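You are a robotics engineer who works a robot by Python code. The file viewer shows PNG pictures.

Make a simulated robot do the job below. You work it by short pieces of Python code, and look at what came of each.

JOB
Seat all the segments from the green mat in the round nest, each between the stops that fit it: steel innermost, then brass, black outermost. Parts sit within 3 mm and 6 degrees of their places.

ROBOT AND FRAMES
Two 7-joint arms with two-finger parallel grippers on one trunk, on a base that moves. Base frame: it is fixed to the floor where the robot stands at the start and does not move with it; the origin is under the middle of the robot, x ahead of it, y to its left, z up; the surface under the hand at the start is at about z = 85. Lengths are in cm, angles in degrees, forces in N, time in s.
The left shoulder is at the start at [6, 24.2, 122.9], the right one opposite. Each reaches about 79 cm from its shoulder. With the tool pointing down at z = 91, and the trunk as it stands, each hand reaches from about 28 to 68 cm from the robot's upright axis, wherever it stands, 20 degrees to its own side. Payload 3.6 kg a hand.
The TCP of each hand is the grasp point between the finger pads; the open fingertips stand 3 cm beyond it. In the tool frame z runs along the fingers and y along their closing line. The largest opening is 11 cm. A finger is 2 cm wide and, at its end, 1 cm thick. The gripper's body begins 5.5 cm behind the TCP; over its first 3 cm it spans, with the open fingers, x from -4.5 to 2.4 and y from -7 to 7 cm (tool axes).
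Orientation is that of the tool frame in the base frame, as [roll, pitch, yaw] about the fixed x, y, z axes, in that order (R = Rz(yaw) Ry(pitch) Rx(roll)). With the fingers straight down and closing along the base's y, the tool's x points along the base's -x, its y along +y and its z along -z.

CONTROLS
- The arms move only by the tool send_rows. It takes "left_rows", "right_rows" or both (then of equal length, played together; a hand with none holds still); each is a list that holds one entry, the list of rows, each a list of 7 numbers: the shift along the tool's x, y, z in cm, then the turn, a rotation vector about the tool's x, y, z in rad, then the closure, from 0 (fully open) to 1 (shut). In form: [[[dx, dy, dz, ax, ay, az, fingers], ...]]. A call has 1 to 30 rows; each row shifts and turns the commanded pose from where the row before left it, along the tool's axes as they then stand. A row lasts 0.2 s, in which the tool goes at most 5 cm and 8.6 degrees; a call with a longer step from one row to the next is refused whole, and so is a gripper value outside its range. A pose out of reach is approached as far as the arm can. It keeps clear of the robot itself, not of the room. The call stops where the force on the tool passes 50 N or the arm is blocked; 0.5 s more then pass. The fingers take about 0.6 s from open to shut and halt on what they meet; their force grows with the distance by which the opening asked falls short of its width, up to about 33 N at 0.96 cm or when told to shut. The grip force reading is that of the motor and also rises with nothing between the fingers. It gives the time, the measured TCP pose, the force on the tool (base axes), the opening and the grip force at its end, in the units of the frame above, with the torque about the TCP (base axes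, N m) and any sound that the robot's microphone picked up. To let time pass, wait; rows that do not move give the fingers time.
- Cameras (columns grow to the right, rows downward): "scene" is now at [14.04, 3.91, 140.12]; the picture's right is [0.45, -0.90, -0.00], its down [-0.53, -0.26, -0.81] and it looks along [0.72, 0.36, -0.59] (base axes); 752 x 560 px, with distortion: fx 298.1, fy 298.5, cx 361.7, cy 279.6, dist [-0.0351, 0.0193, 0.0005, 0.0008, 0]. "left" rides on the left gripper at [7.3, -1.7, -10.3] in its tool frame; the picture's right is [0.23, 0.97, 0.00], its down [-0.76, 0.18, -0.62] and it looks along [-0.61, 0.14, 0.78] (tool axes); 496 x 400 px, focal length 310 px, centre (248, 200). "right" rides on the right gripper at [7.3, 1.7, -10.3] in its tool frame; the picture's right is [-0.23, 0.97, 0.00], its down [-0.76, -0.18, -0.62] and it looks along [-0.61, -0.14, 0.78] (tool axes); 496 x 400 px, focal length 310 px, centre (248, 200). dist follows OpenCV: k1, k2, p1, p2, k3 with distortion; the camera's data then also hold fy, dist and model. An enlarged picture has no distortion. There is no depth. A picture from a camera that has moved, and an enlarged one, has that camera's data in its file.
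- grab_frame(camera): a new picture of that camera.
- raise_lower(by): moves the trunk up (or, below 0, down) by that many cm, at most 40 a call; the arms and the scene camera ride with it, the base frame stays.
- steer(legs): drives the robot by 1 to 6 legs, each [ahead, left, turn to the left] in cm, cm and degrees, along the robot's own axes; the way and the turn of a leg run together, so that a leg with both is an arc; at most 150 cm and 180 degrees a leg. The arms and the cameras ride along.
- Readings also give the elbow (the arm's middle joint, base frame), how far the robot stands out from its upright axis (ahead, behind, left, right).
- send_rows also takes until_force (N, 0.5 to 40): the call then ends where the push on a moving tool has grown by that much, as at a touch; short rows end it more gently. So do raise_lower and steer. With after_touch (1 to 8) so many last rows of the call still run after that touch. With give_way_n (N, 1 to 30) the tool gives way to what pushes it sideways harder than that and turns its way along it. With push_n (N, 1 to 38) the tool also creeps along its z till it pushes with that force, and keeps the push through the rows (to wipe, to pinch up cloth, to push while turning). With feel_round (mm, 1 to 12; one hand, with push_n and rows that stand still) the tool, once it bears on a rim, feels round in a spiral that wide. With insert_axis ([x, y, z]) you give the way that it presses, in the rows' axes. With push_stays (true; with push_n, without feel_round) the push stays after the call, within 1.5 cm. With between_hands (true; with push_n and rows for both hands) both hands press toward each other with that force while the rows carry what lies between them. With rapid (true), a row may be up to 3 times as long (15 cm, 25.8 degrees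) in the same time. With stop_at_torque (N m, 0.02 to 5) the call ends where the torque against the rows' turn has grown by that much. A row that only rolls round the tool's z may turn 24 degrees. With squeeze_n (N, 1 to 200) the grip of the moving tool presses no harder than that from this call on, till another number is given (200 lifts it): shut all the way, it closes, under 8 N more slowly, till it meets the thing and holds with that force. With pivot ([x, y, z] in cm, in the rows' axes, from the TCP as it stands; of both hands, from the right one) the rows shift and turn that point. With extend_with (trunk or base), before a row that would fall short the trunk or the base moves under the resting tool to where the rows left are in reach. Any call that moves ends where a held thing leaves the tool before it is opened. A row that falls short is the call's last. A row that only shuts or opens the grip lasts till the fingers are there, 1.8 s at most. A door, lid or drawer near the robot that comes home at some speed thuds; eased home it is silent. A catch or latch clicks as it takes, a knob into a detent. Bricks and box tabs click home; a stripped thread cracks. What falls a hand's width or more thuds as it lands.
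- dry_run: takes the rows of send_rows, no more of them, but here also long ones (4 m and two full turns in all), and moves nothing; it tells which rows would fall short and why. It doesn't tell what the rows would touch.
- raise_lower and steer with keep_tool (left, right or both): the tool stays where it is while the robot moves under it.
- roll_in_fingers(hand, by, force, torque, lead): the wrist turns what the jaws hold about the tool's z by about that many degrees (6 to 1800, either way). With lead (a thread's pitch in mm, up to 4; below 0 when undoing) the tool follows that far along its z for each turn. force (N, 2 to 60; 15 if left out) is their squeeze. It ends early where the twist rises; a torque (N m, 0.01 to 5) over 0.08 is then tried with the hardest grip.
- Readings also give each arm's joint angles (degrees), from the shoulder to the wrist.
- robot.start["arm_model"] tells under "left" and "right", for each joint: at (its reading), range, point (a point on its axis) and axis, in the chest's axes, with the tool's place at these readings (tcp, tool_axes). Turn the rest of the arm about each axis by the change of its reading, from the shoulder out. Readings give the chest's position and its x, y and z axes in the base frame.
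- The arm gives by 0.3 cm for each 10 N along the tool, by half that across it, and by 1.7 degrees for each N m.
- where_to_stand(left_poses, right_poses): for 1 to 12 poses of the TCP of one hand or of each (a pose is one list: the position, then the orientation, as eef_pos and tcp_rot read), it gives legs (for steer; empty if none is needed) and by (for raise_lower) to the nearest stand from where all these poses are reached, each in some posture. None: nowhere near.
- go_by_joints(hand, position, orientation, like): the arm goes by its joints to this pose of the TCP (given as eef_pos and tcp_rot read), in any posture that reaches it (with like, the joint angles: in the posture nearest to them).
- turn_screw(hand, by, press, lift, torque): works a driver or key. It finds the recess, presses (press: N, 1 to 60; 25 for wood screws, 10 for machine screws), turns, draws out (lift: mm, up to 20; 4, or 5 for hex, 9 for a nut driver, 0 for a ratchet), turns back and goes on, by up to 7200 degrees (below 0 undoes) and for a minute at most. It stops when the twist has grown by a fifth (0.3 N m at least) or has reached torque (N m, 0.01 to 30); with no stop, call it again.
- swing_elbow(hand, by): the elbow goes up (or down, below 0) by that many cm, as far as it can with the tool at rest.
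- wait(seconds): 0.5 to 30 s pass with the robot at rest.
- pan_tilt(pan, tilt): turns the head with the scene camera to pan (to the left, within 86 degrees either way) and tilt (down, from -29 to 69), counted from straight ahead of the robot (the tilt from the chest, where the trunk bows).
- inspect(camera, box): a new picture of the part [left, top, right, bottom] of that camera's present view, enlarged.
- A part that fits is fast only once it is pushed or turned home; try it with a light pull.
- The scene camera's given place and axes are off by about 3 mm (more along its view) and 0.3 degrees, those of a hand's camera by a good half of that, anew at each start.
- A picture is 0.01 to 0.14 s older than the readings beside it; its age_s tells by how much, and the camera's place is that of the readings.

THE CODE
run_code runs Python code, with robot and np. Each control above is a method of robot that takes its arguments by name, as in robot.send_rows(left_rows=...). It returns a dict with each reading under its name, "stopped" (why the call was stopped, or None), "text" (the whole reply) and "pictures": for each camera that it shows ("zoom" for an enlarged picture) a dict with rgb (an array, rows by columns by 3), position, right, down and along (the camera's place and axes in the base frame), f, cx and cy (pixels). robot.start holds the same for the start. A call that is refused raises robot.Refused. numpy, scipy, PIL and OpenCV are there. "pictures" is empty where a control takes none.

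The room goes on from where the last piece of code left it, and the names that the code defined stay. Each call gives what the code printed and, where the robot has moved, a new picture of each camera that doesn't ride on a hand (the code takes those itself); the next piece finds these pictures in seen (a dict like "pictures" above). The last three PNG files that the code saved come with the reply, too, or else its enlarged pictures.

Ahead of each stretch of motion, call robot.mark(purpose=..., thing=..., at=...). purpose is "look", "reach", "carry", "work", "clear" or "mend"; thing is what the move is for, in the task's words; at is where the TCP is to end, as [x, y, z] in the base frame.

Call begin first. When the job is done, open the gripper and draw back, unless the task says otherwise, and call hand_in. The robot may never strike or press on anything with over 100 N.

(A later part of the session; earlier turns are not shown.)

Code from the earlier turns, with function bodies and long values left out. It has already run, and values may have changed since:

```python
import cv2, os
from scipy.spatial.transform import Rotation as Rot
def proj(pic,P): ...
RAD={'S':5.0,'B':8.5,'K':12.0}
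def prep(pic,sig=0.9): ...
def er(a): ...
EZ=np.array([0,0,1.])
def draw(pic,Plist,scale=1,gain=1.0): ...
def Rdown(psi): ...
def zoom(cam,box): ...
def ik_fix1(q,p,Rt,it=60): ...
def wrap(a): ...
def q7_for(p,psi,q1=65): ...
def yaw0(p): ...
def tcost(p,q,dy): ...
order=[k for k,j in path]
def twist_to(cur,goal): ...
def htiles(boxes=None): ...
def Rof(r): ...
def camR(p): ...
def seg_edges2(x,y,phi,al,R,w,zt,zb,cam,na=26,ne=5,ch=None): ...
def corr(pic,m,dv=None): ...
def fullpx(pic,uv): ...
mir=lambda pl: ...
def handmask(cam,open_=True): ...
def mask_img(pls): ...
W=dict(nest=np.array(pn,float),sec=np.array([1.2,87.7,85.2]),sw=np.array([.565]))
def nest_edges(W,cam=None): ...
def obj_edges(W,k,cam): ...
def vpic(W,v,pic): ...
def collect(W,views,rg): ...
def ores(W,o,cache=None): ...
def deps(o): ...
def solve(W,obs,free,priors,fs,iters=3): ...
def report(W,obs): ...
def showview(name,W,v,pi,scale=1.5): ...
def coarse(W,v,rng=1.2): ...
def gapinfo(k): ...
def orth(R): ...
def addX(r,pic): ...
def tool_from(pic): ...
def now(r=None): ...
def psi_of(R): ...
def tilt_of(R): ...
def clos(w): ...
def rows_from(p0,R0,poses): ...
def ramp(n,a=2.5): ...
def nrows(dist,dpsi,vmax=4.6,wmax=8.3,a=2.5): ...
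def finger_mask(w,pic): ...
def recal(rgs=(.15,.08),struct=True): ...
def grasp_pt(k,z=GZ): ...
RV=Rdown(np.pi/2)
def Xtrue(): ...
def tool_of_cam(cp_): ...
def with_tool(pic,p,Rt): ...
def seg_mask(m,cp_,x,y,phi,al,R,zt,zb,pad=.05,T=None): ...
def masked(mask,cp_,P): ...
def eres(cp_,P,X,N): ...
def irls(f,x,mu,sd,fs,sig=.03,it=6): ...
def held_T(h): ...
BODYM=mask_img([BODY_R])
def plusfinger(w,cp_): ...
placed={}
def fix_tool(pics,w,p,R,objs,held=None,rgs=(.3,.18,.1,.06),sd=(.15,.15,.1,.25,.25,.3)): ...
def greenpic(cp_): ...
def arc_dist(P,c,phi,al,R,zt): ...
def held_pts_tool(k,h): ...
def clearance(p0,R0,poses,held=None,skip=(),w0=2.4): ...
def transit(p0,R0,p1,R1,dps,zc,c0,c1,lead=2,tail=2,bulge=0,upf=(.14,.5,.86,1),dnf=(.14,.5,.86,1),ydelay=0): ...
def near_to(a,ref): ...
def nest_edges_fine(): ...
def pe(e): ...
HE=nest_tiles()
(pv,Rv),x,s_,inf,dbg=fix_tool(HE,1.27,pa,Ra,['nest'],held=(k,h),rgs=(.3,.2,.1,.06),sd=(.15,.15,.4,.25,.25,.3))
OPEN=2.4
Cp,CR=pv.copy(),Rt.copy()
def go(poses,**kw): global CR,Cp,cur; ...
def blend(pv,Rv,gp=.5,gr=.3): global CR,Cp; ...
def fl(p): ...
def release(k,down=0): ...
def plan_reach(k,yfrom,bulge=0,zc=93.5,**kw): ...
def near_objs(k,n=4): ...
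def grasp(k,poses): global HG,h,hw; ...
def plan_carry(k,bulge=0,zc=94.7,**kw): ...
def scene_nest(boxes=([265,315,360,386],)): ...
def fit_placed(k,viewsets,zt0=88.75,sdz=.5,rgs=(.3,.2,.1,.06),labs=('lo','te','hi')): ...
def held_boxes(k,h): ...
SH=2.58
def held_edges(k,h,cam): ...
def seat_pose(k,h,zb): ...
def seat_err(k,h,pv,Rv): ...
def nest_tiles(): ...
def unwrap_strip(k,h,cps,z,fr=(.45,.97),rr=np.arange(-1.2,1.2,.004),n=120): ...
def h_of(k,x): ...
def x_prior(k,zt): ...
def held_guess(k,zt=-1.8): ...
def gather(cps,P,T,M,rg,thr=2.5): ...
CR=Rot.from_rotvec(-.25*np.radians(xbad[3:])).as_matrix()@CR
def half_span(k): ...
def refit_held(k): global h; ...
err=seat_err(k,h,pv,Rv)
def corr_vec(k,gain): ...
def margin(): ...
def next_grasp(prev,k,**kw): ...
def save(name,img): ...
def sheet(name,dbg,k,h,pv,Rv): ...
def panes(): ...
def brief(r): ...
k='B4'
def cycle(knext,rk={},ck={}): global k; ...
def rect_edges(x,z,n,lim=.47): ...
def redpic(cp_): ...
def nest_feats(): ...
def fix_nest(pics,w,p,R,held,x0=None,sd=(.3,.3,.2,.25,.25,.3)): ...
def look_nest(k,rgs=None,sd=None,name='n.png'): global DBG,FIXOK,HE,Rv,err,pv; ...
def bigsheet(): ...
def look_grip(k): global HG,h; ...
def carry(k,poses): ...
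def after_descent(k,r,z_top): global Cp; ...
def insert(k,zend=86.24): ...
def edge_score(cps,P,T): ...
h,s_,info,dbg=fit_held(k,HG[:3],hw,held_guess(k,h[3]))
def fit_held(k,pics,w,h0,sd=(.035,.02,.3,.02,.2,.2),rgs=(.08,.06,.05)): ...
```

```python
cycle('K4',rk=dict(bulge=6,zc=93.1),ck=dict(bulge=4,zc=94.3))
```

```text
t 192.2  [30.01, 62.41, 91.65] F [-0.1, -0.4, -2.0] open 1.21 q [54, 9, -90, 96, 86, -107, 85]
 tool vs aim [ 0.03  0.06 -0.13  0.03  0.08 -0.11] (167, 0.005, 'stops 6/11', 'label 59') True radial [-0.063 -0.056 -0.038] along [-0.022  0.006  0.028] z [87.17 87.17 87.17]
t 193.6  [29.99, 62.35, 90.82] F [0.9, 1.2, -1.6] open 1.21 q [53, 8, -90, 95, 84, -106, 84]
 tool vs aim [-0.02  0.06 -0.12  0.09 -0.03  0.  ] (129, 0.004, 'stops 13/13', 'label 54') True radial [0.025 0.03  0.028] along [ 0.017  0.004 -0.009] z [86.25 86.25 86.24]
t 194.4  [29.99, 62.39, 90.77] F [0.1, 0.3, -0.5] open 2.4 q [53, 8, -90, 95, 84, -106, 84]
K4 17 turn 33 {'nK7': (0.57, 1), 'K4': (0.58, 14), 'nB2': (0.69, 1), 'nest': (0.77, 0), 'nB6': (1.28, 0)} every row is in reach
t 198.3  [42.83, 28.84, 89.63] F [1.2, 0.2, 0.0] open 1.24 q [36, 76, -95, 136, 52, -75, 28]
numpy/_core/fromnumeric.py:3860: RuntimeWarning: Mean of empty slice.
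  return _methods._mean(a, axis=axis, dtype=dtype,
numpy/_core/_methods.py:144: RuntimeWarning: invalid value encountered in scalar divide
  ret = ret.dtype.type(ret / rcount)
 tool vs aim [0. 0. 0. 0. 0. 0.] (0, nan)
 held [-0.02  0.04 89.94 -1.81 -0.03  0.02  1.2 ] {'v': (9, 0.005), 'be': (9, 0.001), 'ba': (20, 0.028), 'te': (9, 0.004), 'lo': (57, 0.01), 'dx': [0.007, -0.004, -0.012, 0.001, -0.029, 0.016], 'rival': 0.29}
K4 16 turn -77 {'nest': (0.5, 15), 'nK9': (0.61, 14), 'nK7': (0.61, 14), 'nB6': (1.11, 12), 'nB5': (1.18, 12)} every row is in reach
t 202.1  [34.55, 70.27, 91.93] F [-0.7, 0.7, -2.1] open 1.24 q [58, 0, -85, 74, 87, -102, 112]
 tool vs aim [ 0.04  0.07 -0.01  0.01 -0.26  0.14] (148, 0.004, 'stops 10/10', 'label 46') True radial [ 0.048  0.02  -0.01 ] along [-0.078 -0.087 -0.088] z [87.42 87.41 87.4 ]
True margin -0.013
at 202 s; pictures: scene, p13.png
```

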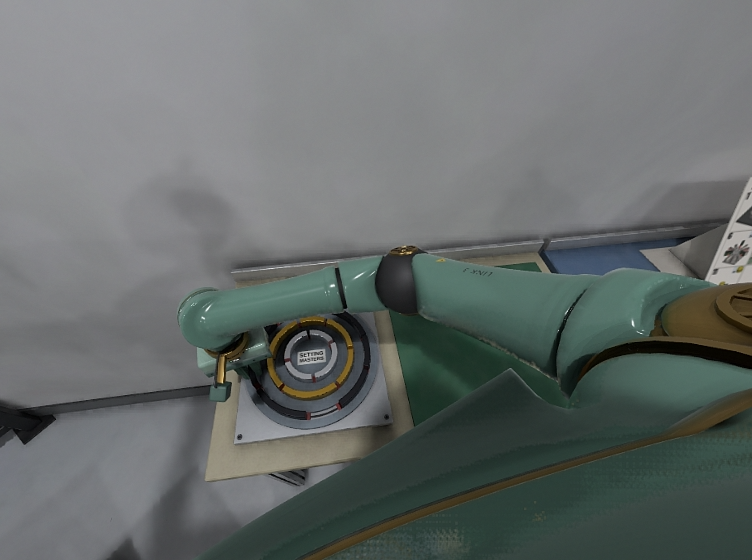

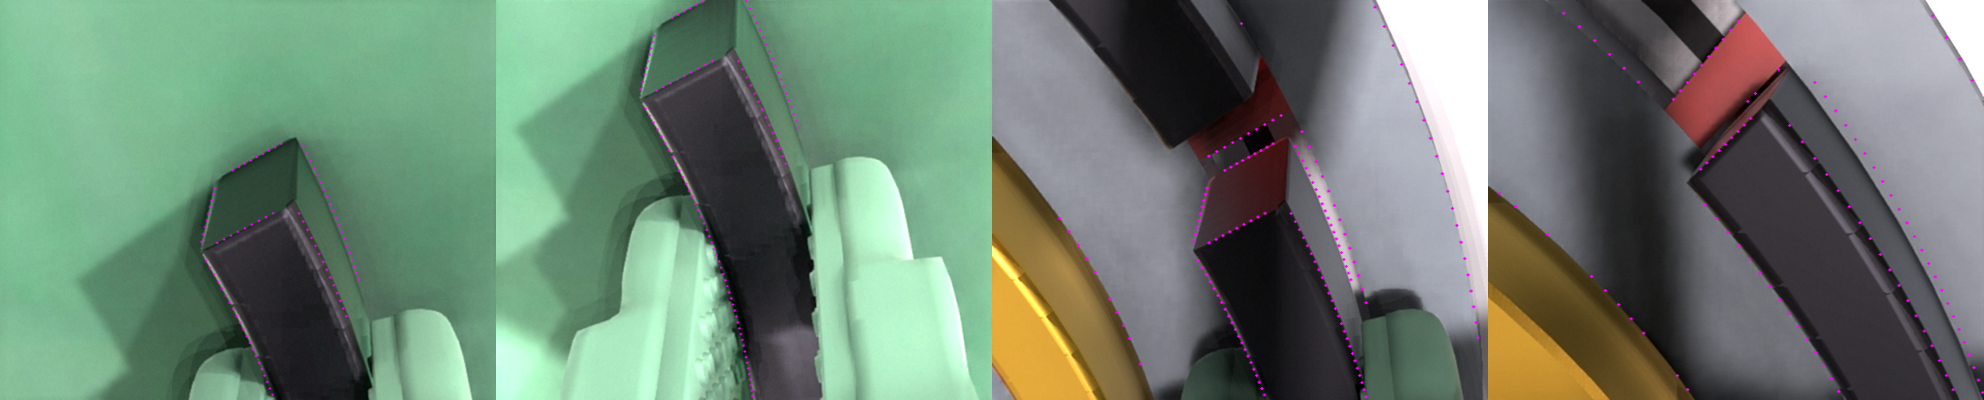

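```python
import warnings; warnings.filterwarnings('ignore')
cycle('K6')
```

```text
t 202.8  [34.37, 70.18, 91.62] F [-0.9, -0.8, -1.4] open 1.24 q [58, 0, -85, 73, 86, -102, 112]
 tool vs aim [ 0.04  0.09 -0.02 -0.02 -0.25  0.14] (129, 0.005, 'stops 10/10', 'label 45') True radial [0.033 0.021 0.008] along [-0.015 -0.022 -0.025] z [87.18 87.17 87.16]
t 204.1  [34.35, 70.09, 90.66] F [0.0, 0.0, -1.4] open 1.24 q [57, 0, -85, 72, 85, -100, 111]
 tool vs aim [ 0.04  0.1  -0.02  0.02 -0.22  0.01] (106, 0.004, 'stops 0/0', 'label 37') True radial [0.022 0.018 0.013] along [-0.01  -0.015 -0.019] z [86.25 86.24 86.23]
t 204.7  [34.42, 70.13, 90.82] F [0.1, 0.6, -0.2] open 2.37 q [57, 0, -85, 72, 85, -101, 111]
K6 21 turn 1 {'nK4': (0.57, 1), 'K6': (0.58, 18), 'K5': (0.61, 17), 'nB6': (0.67, 1), 'nest': (0.77, 0)} every row is in reach
t 209.4  [62.31, 19.04, 89.7] F [0.6, -0.8, -0.2] open 1.16 q [36, 91, -84, 106, 85, -48, 42]
 tool vs aim [-0.12 -0.06  0.1  -0.02  0.14  0.06] (58, 0.004)
 held [  0.18  -0.01 271.05  -1.84  -0.01   0.03   1.2 ] {'be': (9, 0.004), 'lo': (56, 0.01), 'te': (9, 0.002), 'v': (18, 0.02), 'dx': [-0.003, 0.0, 0.219, -0.002, -0.01, 0.033], 'rival': 0.08}
K6 19 turn 102 {'nest': (0.5, 18), 'nK9': (0.61, 17), 'K5': (0.95, 0), 'nB5': (1.3, 18), 'nB3': (1.59, 18)} every row is in reach
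t 213.7  [49.34, 70.06, 91.91] F [-0.7, 0.4, -0.8] open 1.16 q [61, 8, -78, 60, 89, -97, -15]
 tool vs aim [-0.05 -0.06  0.    0.08 -0.11 -0.19] (142, 0.004, 'stops 20/20', 'label 47') True radial [-0.073 -0.068 -0.061] along [-0.02  -0.007  0.005] z [87.42 87.42 87.42]
True margin 0.027
at 214 s; pictures: scene, p14.png
```

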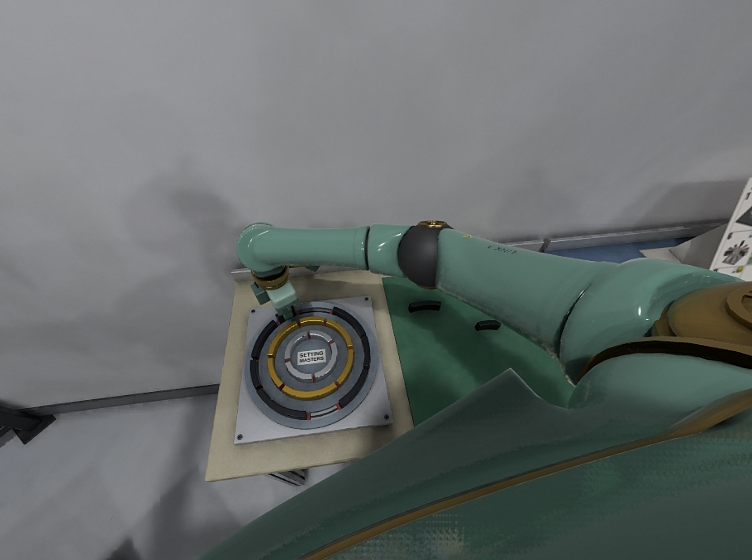

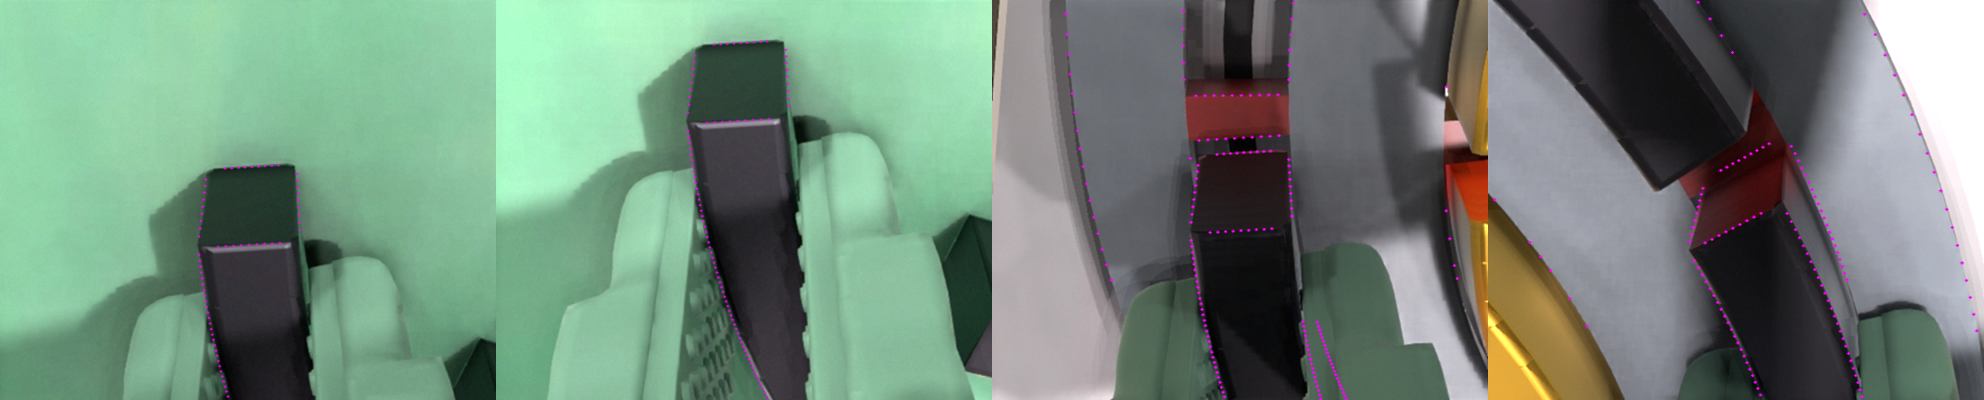

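```python
cycle('K1')
```

```text
t 214.4  [49.27, 70.14, 91.64] F [0.1, -0.4, -1.1] open 1.16 q [61, 8, -78, 60, 88, -96, -16]
 tool vs aim [-0.05 -0.05 -0.01  0.07 -0.07 -0.45] (147, 0.006, 'stops 20/20', 'label 45') True radial [-0.016 -0.004  0.009] along [0.012 0.014 0.013] z [87.17 87.17 87.17]
t 215.9  [49.19, 70.08, 90.78] F [-0.2, 0.1, 1.1] open 1.16 q [60, 8, -78, 58, 87, -95, -17]
 tool vs aim [-0.12 -0.03  0.05  0.07 -0.07 -0.24] (130, 0.004, 'stops 10/10', 'label 39') True radial [-0.032 -0.028 -0.023] along [0.064 0.069 0.074] z [86.3  86.29 86.29]
t 216.4  [49.33, 70.19, 90.55] F [0.0, 0.5, 0.2] open 2.35 q [60, 7, -78, 58, 87, -95, -18]
K1 16 turn -29 {'nK6': (0.56, 1), 'K1': (0.58, 13), 'nB5': (0.7, 1), 'nest': (0.83, 0), 'nB3': (1.1, 1)} every row is in reach
t 220.1  [62.57, 39.74, 89.54] F [-0.2, 0.1, -0.7] open 1.19 q [44, 62, -72, 98, 87, -81, -6]
 tool vs aim [0. 0. 0. 0. 0. 0.] (0, nan)
 held [  0.04  -0.02 270.38  -1.81   0.02   0.03   1.2 ] {'be': (9, 0.005), 'lo': (60, 0.014), 'te': (9, 0.004), 'v': (18, 0.003), 'dx': [-0.003, -0.012, 0.079, 0.001, 0.017, 0.028], 'rival': 0.2}
K1 13 turn -3 {'nest': (0.5, 12), 'nK8': (0.61, 11), 'nK6': (0.61, 11), 'nB3': (1.28, 12), 'nB4': (2.4, 12)} every row is in reach
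t 223.0  [53.34, 64.65, 91.91] F [0.4, -0.4, -1.3] open 1.19 q [60, 20, -78, 72, 90, -97, 16]
 tool vs aim [ 0.07 -0.02 -0.01  0.12 -0.04  0.15] (109, 0.005, 'stops 10/10', 'label 43') True radial [0.081 0.063 0.04 ] along [-0.011 -0.034 -0.05 ] z [87.41 87.41 87.42]
True margin 0.019
at 223 s; pictures: scene, p15.png
```

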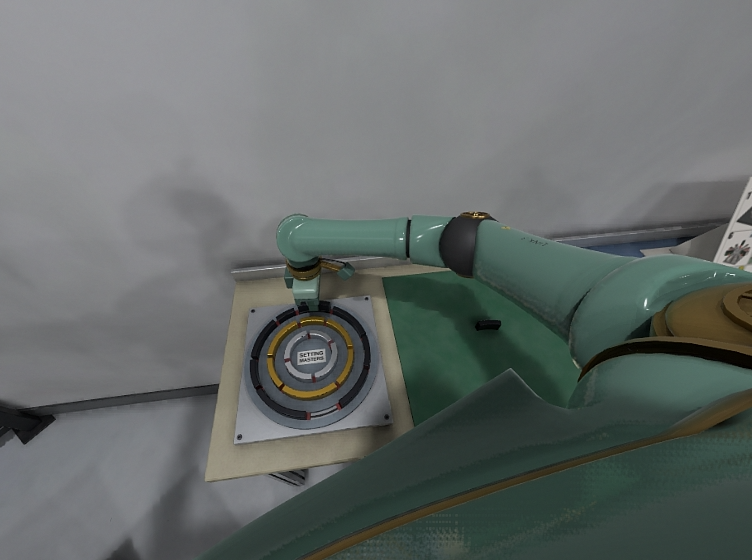

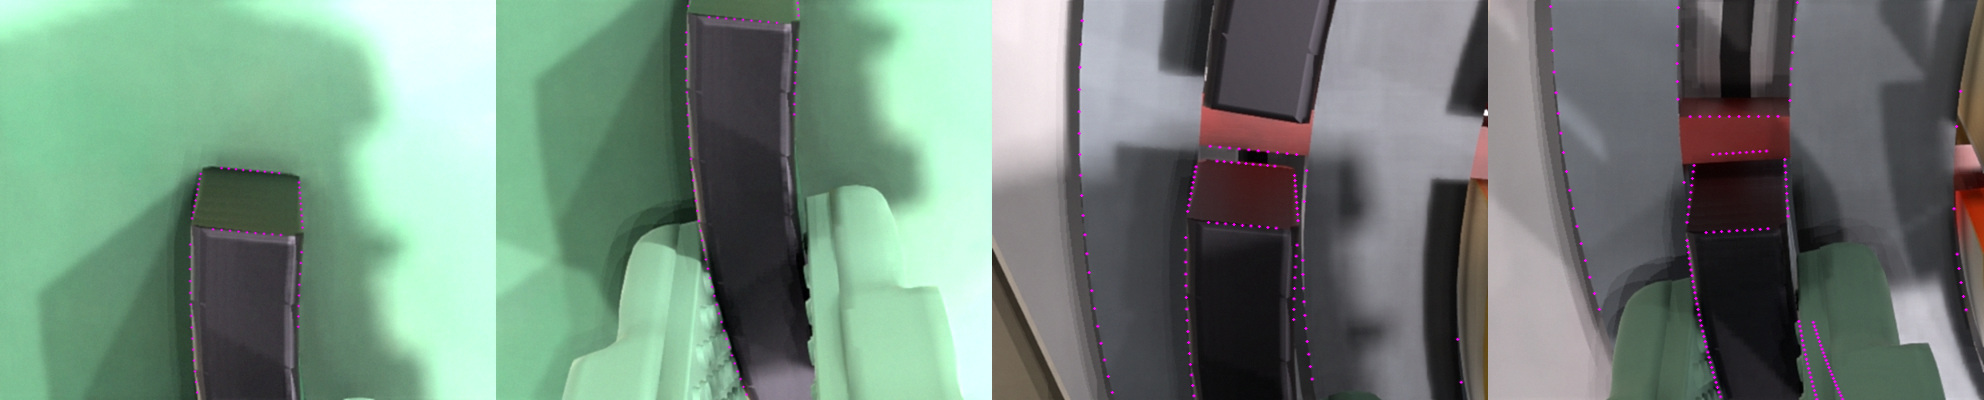

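```python
cycle('K5')
```

```text
t 223.6  [53.18, 64.76, 91.57] F [0.0, 0.0, -1.8] open 1.19 q [60, 20, -78, 72, 90, -96, 16]
 tool vs aim [ 0.05 -0.   -0.01  0.1  -0.01 -0.18] (105, 0.004, 'stops 10/10', 'label 43') True radial [-0.033 -0.006  0.022] along [0.012 0.018 0.016] z [87.17 87.18 87.18]
t 224.8  [53.05, 64.88, 90.67] F [-0.5, 0.2, -2.2] open 1.19 q [59, 20, -78, 70, 89, -95, 14]
 tool vs aim [ 0.03  0.04  0.01  0.04 -0.02  0.09] (82, 0.003, 'stops 0/0', 'label 32') True radial [-0.007 -0.01  -0.012] along [0.046 0.049 0.052] z [86.25 86.25 86.25]
t 225.4  [53.06, 64.86, 90.67] F [-0.4, -0.3, -0.3] open 2.4 q [59, 20, -78, 70, 89, -95, 14]
K5 18 turn 0 {'nK1': (0.55, 0), 'K5': (0.58, 15), 'nB3': (0.65, 0), 'nest': (0.78, 0), 'nK8': (1.74, 3)} every row is in reach
t 229.6  [61.48, 24.53, 89.67] F [1.0, -0.6, -0.1] open 1.18 q [35, 85, -77, 108, 83, -58, -18]
 held [  0.08  -0.01 270.59  -1.81  -0.04  -0.01   1.2 ] {'be': (9, 0.005), 'lo': (57, 0.008), 'te': (9, 0.002), 'v': (18, 0.005), 'dx': [-0.005, -0.004, 0.124, -0.001, -0.04, -0.005], 'rival': 0.25}
K5 30 turn 194 {'nest': (0.5, 29), 'nK3': (0.61, 28), 'nK7': (0.61, 28), 'nB2': (1.29, 29), 'nB1': (1.9, 23)} every row is in reach
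t 236.0  [31.89, 53.93, 91.86] F [-0.3, 0.1, -1.5] open 1.18 q [51, 22, -92, 115, 83, -110, -130]
 tool vs aim [ 0.02 -0.07 -0.06 -0.05  0.06  0.  ] (107, 0.003, 'stops 0/0', 'label 44') True radial [0.015 0.031 0.046] along [0.078 0.073 0.065] z [87.36 87.36 87.36]
True margin -0.003
at 236 s; pictures: scene, p16.png
```

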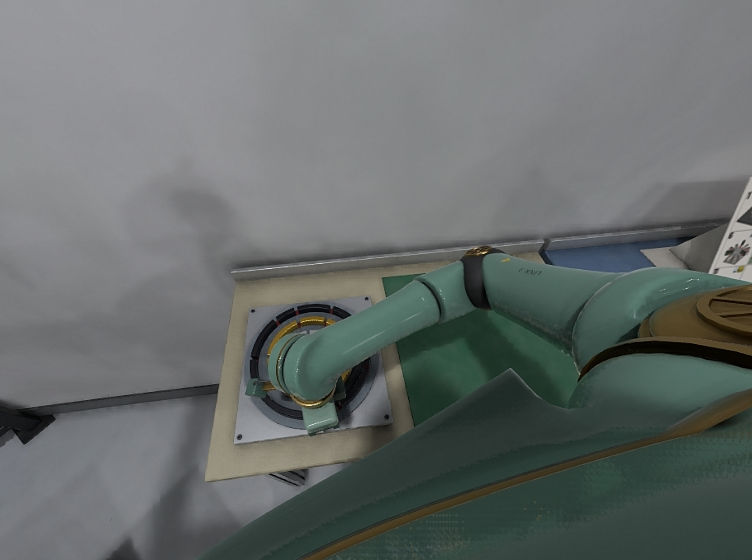

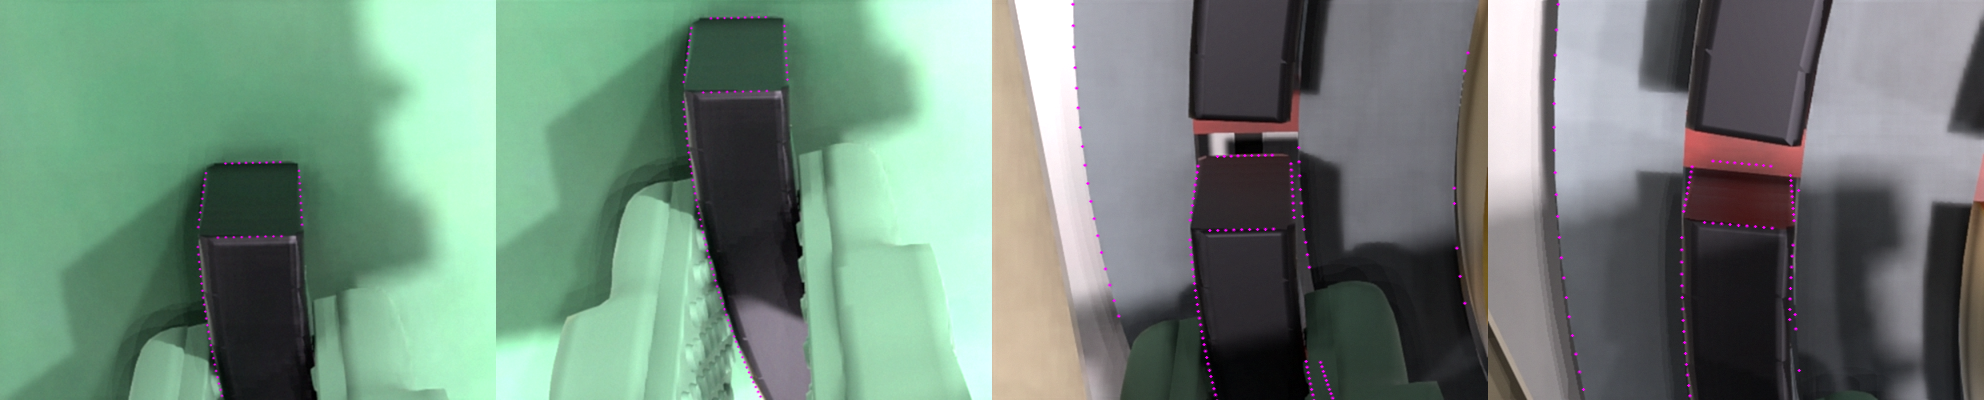

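```python
def fix_nest2(pics,w,p,R,held,x):
    def pose_(x): return p+x[:3],Rot.from_rotvec(np.radians(x[3:])).as_matrix()@R
    P,T,M,kind=nest_feats(); k,h=held; g=gapinfo(k); d=P-W['nest'][:3]
    own=(kind==1)&(abs(np.hypot(d[:,0],d[:,1])-RAD[k[0]])<.5)&(abs(abs(wrap(np.arctan2(d[:,1],d[:,0])-g[0]))-g[1])<.005)&((P-p)@R[:,0]>0)
    base=finger_mask(w,pics[0]); seg_mask(base,with_tool(pics[0],np.zeros(3),RV),h[0],h[1],np.radians(h[2]),half_span(k),RAD[k[0]],h[3],h[3]-SH,pad=.05,T=held_T(h))
    for rg in (.08,.06,.05):
        cps=[with_tool(q,*pose_(x)) for q in pics]; mask=base.copy()
        for j in placed: gj=gapinfo(j); seg_mask(mask,cps[0],*(W['nest'][:3]+RAD[j[0]]*er(gj[0]))[:2],gj[0],gj[1]-.07/RAD[j[0]],RAD[j[0]],88.8,87.0,pad=.09)
        ok=(M&masked(mask,cps[0],P))|(own&masked(base,cps[0],P)); i,X,N=gather(cps,P,T,ok,rg)
        x,r,s_=irls(lambda x:eres(with_tool(pics[0],*pose_(x)),P[i],X,N),x,np.zeros(6),(.3,.3,.2,.25,.25,.3),max(.03,rg/2),sig=.04)
    return pose_(x),x,(own[i].sum(),r[own[i]].round(2)),([with_tool(q,*pose_(x)) for q in pics],P[i])
_look=look_nest
def look_nest(k,rgs=None,sd=None,name='n.png'):
    global pv,Rv,err
    x,inf=_look(k,name=name)
    if FIXOK and err[2].min()>87.05:
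        (pv,Rv),x,o,dbg=fix_nest2(HE,hw,Cp,CR,(k,h),x); err=seat_err(k,h,pv,Rv); print('  with stop',x.round(2),o,pe(err)); sheet(name,dbg,k,h,pv,Rv)
    return x,inf
look_nest(k)
ok=insert(k); print(ok); panes()
```

```text
tool vs aim [ 0.02 -0.07 -0.06 -0.05  0.06  0.  ] (107, 0.003, 'stops 0/0', 'label 44') True radial [0.015 0.031 0.046] along [0.078 0.073 0.065] z [87.36 87.36 87.36]
  with stop [ 0.04 -0.09 -0.05 -0.05  0.09  0.11] (np.int64(8), array([-0.01, -0.01,  0.01,  0.  ,  0.  , -0.01, -0.01, -0.01])) radial [0.015 0.031 0.046] along [0.102 0.097 0.088] z [87.37 87.37 87.37]
t 236.8  [31.9, 54.11, 91.59] F [-0.2, -0.1, -1.2] open 1.18 q [51, 22, -92, 114, 82, -110, -131]
 tool vs aim [ 0.09 -0.13 -0.01 -0.05  0.08 -0.04] (109, 0.002, 'stops 0/0', 'label 44') True radial [-0.034 -0.019 -0.002] along [0.061 0.067 0.069] z [87.21 87.21 87.21]
  with stop [ 0.09 -0.14 -0.01 -0.03  0.1   0.01] (np.int64(8), array([ 0.  ,  0.  , -0.  ,  0.  ,  0.  ,  0.  , -0.01, -0.01])) radial [-0.035 -0.019 -0.002] along [0.072 0.078 0.08 ] z [87.21 87.21 87.21]
t 238.1  [31.84, 54.05, 90.53] F [0.1, 0.0, -0.4] open 1.18 q [50, 22, -92, 113, 81, -108, -132]
 tool vs aim [-0.01 -0.09 -0.02 -0.02  0.08 -0.01] (102, 0.002, 'stops 0/0', 'label 33') True radial [0.061 0.046 0.029] along [-0.064 -0.076 -0.084] z [86.23 86.23 86.23]
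True
at 238 s; pictures: scene, p17.png
```

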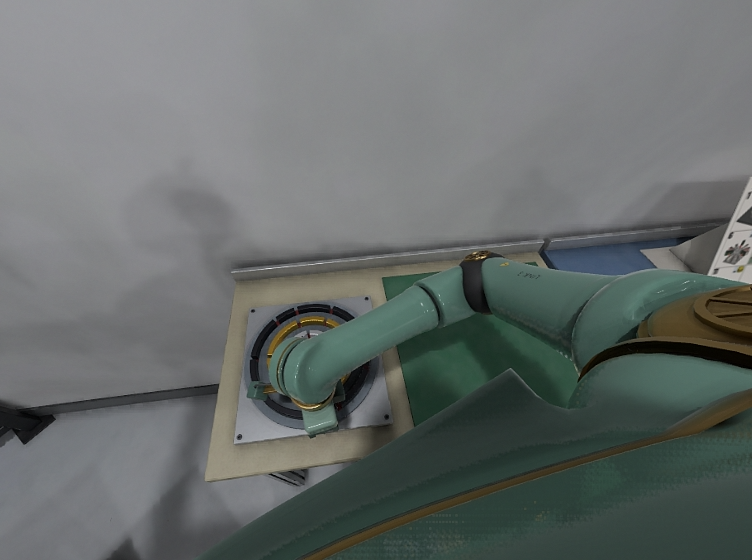

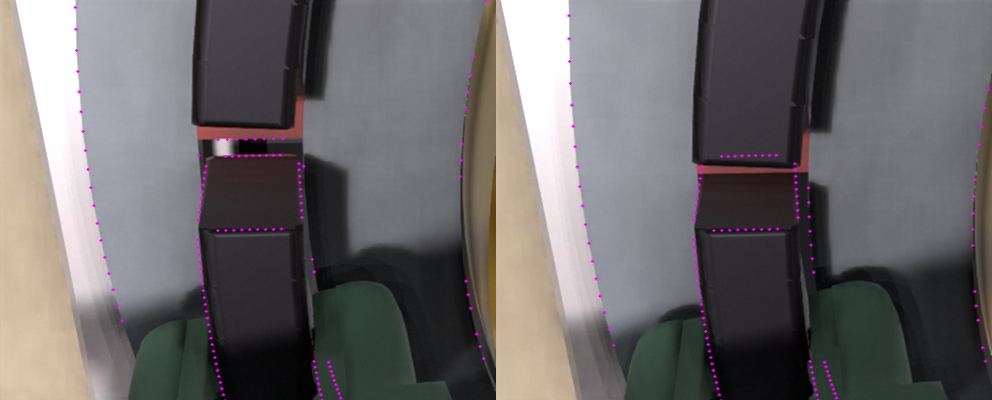

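```python
release(k)
pend=np.array([57.,30.,103.]); dps=np.radians(-65); ps0=psi_of(CR); n=nrows(np.linalg.norm((pend-Cp)[:2])*1.1,dps); s=np.r_[0,0,ramp(n)]
zz=np.r_[.7,2.2,2.2+(pend[2]-Cp[2]-2.2)*np.sin(np.arange(1,n+1)/n*np.pi/2)]
poses=[(np.r_[Cp[:2]+(pend-Cp)[:2]*t,Cp[2]+z],Rdown(ps0+dps*t),clos(OPEN+(11-OPEN)*np.clip((z-5)/5,0,1))) for t,z in zip(s,zz)]
cl=clearance(Cp,CR,poses); dr=robot.dry_run(right_rows=[rows_from(Cp,CR,poses)]); print(cl,dr['text'])
if dr['text'].startswith('every') and min(v[0] for v in cl.values())>.35:
    robot.mark(purpose='clear',thing='hand away from the nest',at=fl(pend)); go(poses)
    TF=[zoom('scene',b) for b in ([235,295,360,388],[275,295,400,388],[235,345,360,438],[275,345,400,438])]
    for p in TF: prep(p)
    sn=[corr(p,W['m_scene']) for p in TF]; cam=sn[0]['position']; Pl=[]
    for j in order:
        o=fit_placed(j,[sn],zt0=88.78,sdz=.02,rgs=(.2,.1,.06)); x=o[0]
        print(j,'radial %.2f along %.2f turn %.1f deg'%(x[0],x[1],np.degrees(x[2]/RAD[j[0]])),o[2],round(o[3],3))
        g=gapinfo(j); p=W['nest'][:3]+RAD[j[0]]*er(g[0]); e=seg_edges2(p[0],p[1],g[0],half_span(j),RAD[j[0]],1.2,88.78,86.2,cam,na=30,ne=5,ch=.11); Pl.append(e[0][e[2]&np.isin(e[3],['lo','near','te','hi'])])
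    zf=zoom('scene',[232,295,397,440]); cf=corr(zf,W['m_scene'])
    save('final.png',draw(cf,Pl,1.7,1.4))
```

```text
t 238.6  [31.8, 54.07, 90.61] F [-0.2, 0.1, -0.5] open 2.37 q [50, 22, -92, 113, 81, -108, -132]
{'nK5': (0.54, 0), 'nB2': (0.71, 0), 'nest': (0.81, 0), 'nK7': (1.9, 0), 'nK3': (2.23, 0)} every row is in reach
t 241.9  [56.95, 29.89, 103.05] F [0.3, -0.6, -0.3] open 10.8 q [54, 92, -76, 132, 99, -84, -127]
S2 radial -0.04 along 0.05 turn -1.0 deg 54 0.004
S4 radial -0.01 along -0.07 turn 1.8 deg 54 0.005
S3 radial 0.00 along 0.04 turn -1.2 deg 53 0.005
S1 radial -0.05 along -0.00 turn -0.2 deg 53 0.009
B4 radial 0.02 along 0.00 turn -0.4 deg 54 0.005
B3 radial -0.00 along -0.09 turn 0.1 deg 54 0.008
B6 radial -0.03 along -0.06 turn 1.0 deg 52 0.003
B5 radial 0.06 along -0.02 turn -0.2 deg 54 0.006
B1 radial -0.05 along 0.00 turn 0.2 deg 52 0.002
B2 radial 0.01 along -0.00 turn 0.1 deg 54 0.009
K3 radial 0.03 along -0.05 turn -0.3 deg 53 0.003
K2 radial -0.02 along 0.10 turn -0.7 deg 51 0.005
K9 radial 0.02 along 0.03 turn 0.4 deg 54 0.005
K8 radial 0.08 along -0.06 turn 0.0 deg 54 0.005
K7 radial 0.05 along -0.01 turn 0.1 deg 52 0.008
K4 radial 0.03 along 0.02 turn 0.1 deg 54 0.004
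K6 radial 0.02 along 0.07 turn -0.0 deg 54 0.004
K1 radial -0.05 along 0.00 turn -0.1 deg 54 0.004
K5 radial 0.04 along -0.08 turn 0.1 deg 54 0.002
at 242 s; pictures: scene, final.png
```

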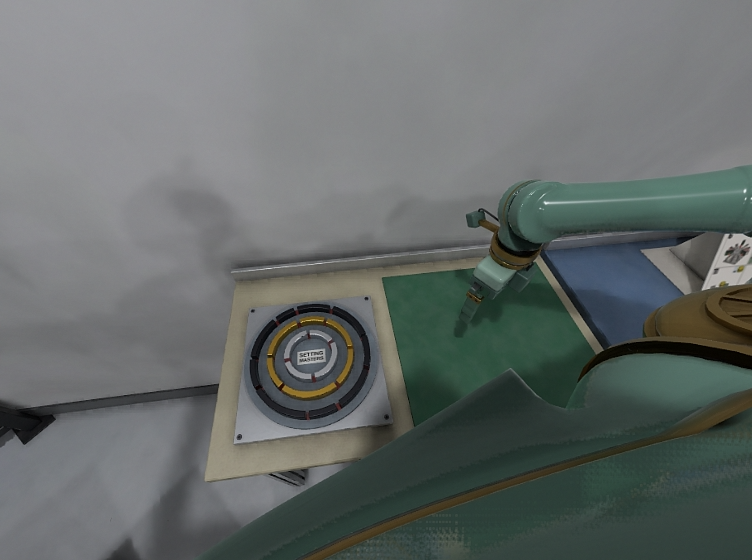

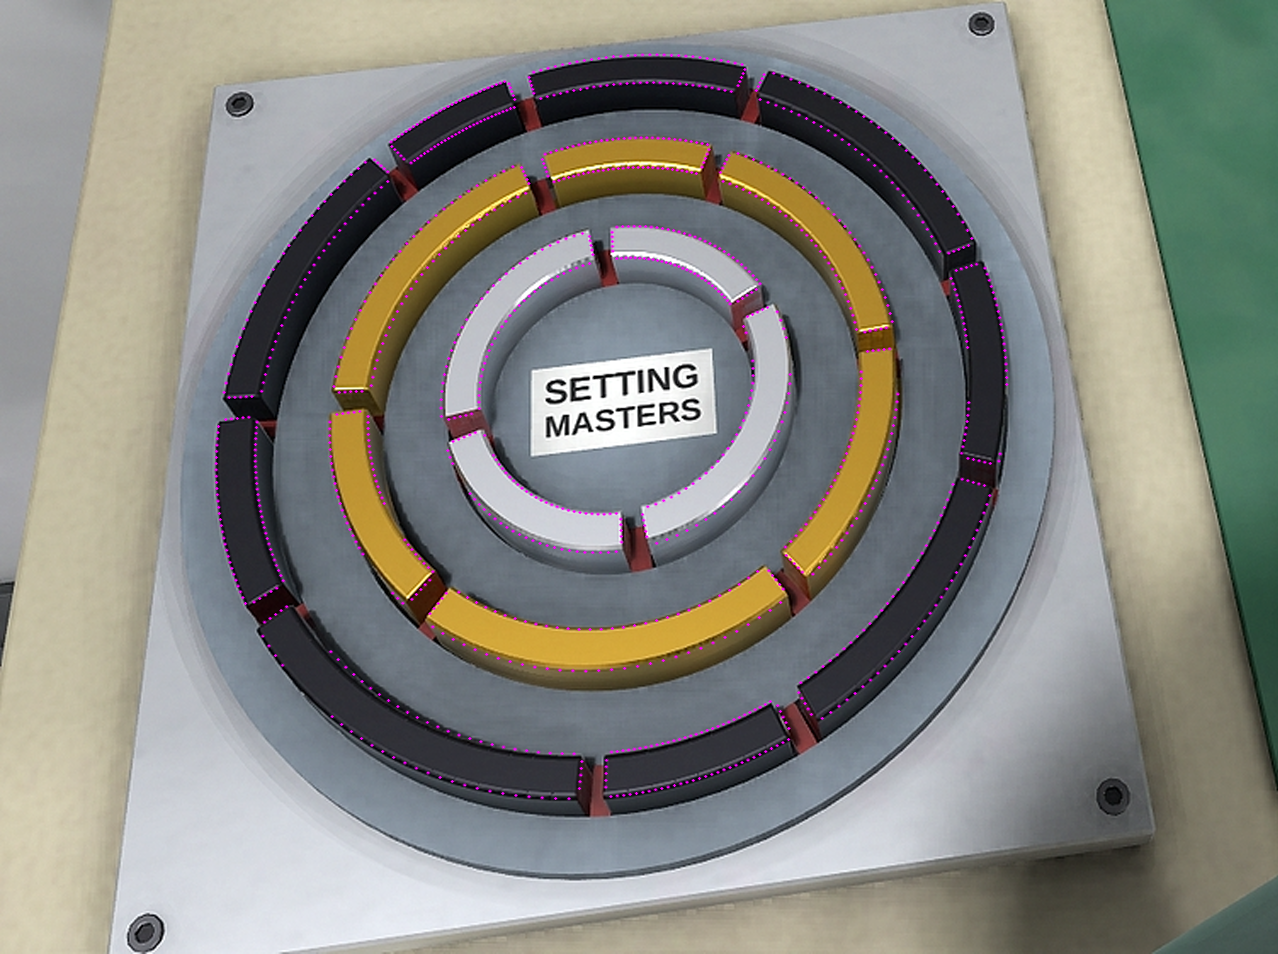

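Request:
hand_in()

```text
Handed in.
```

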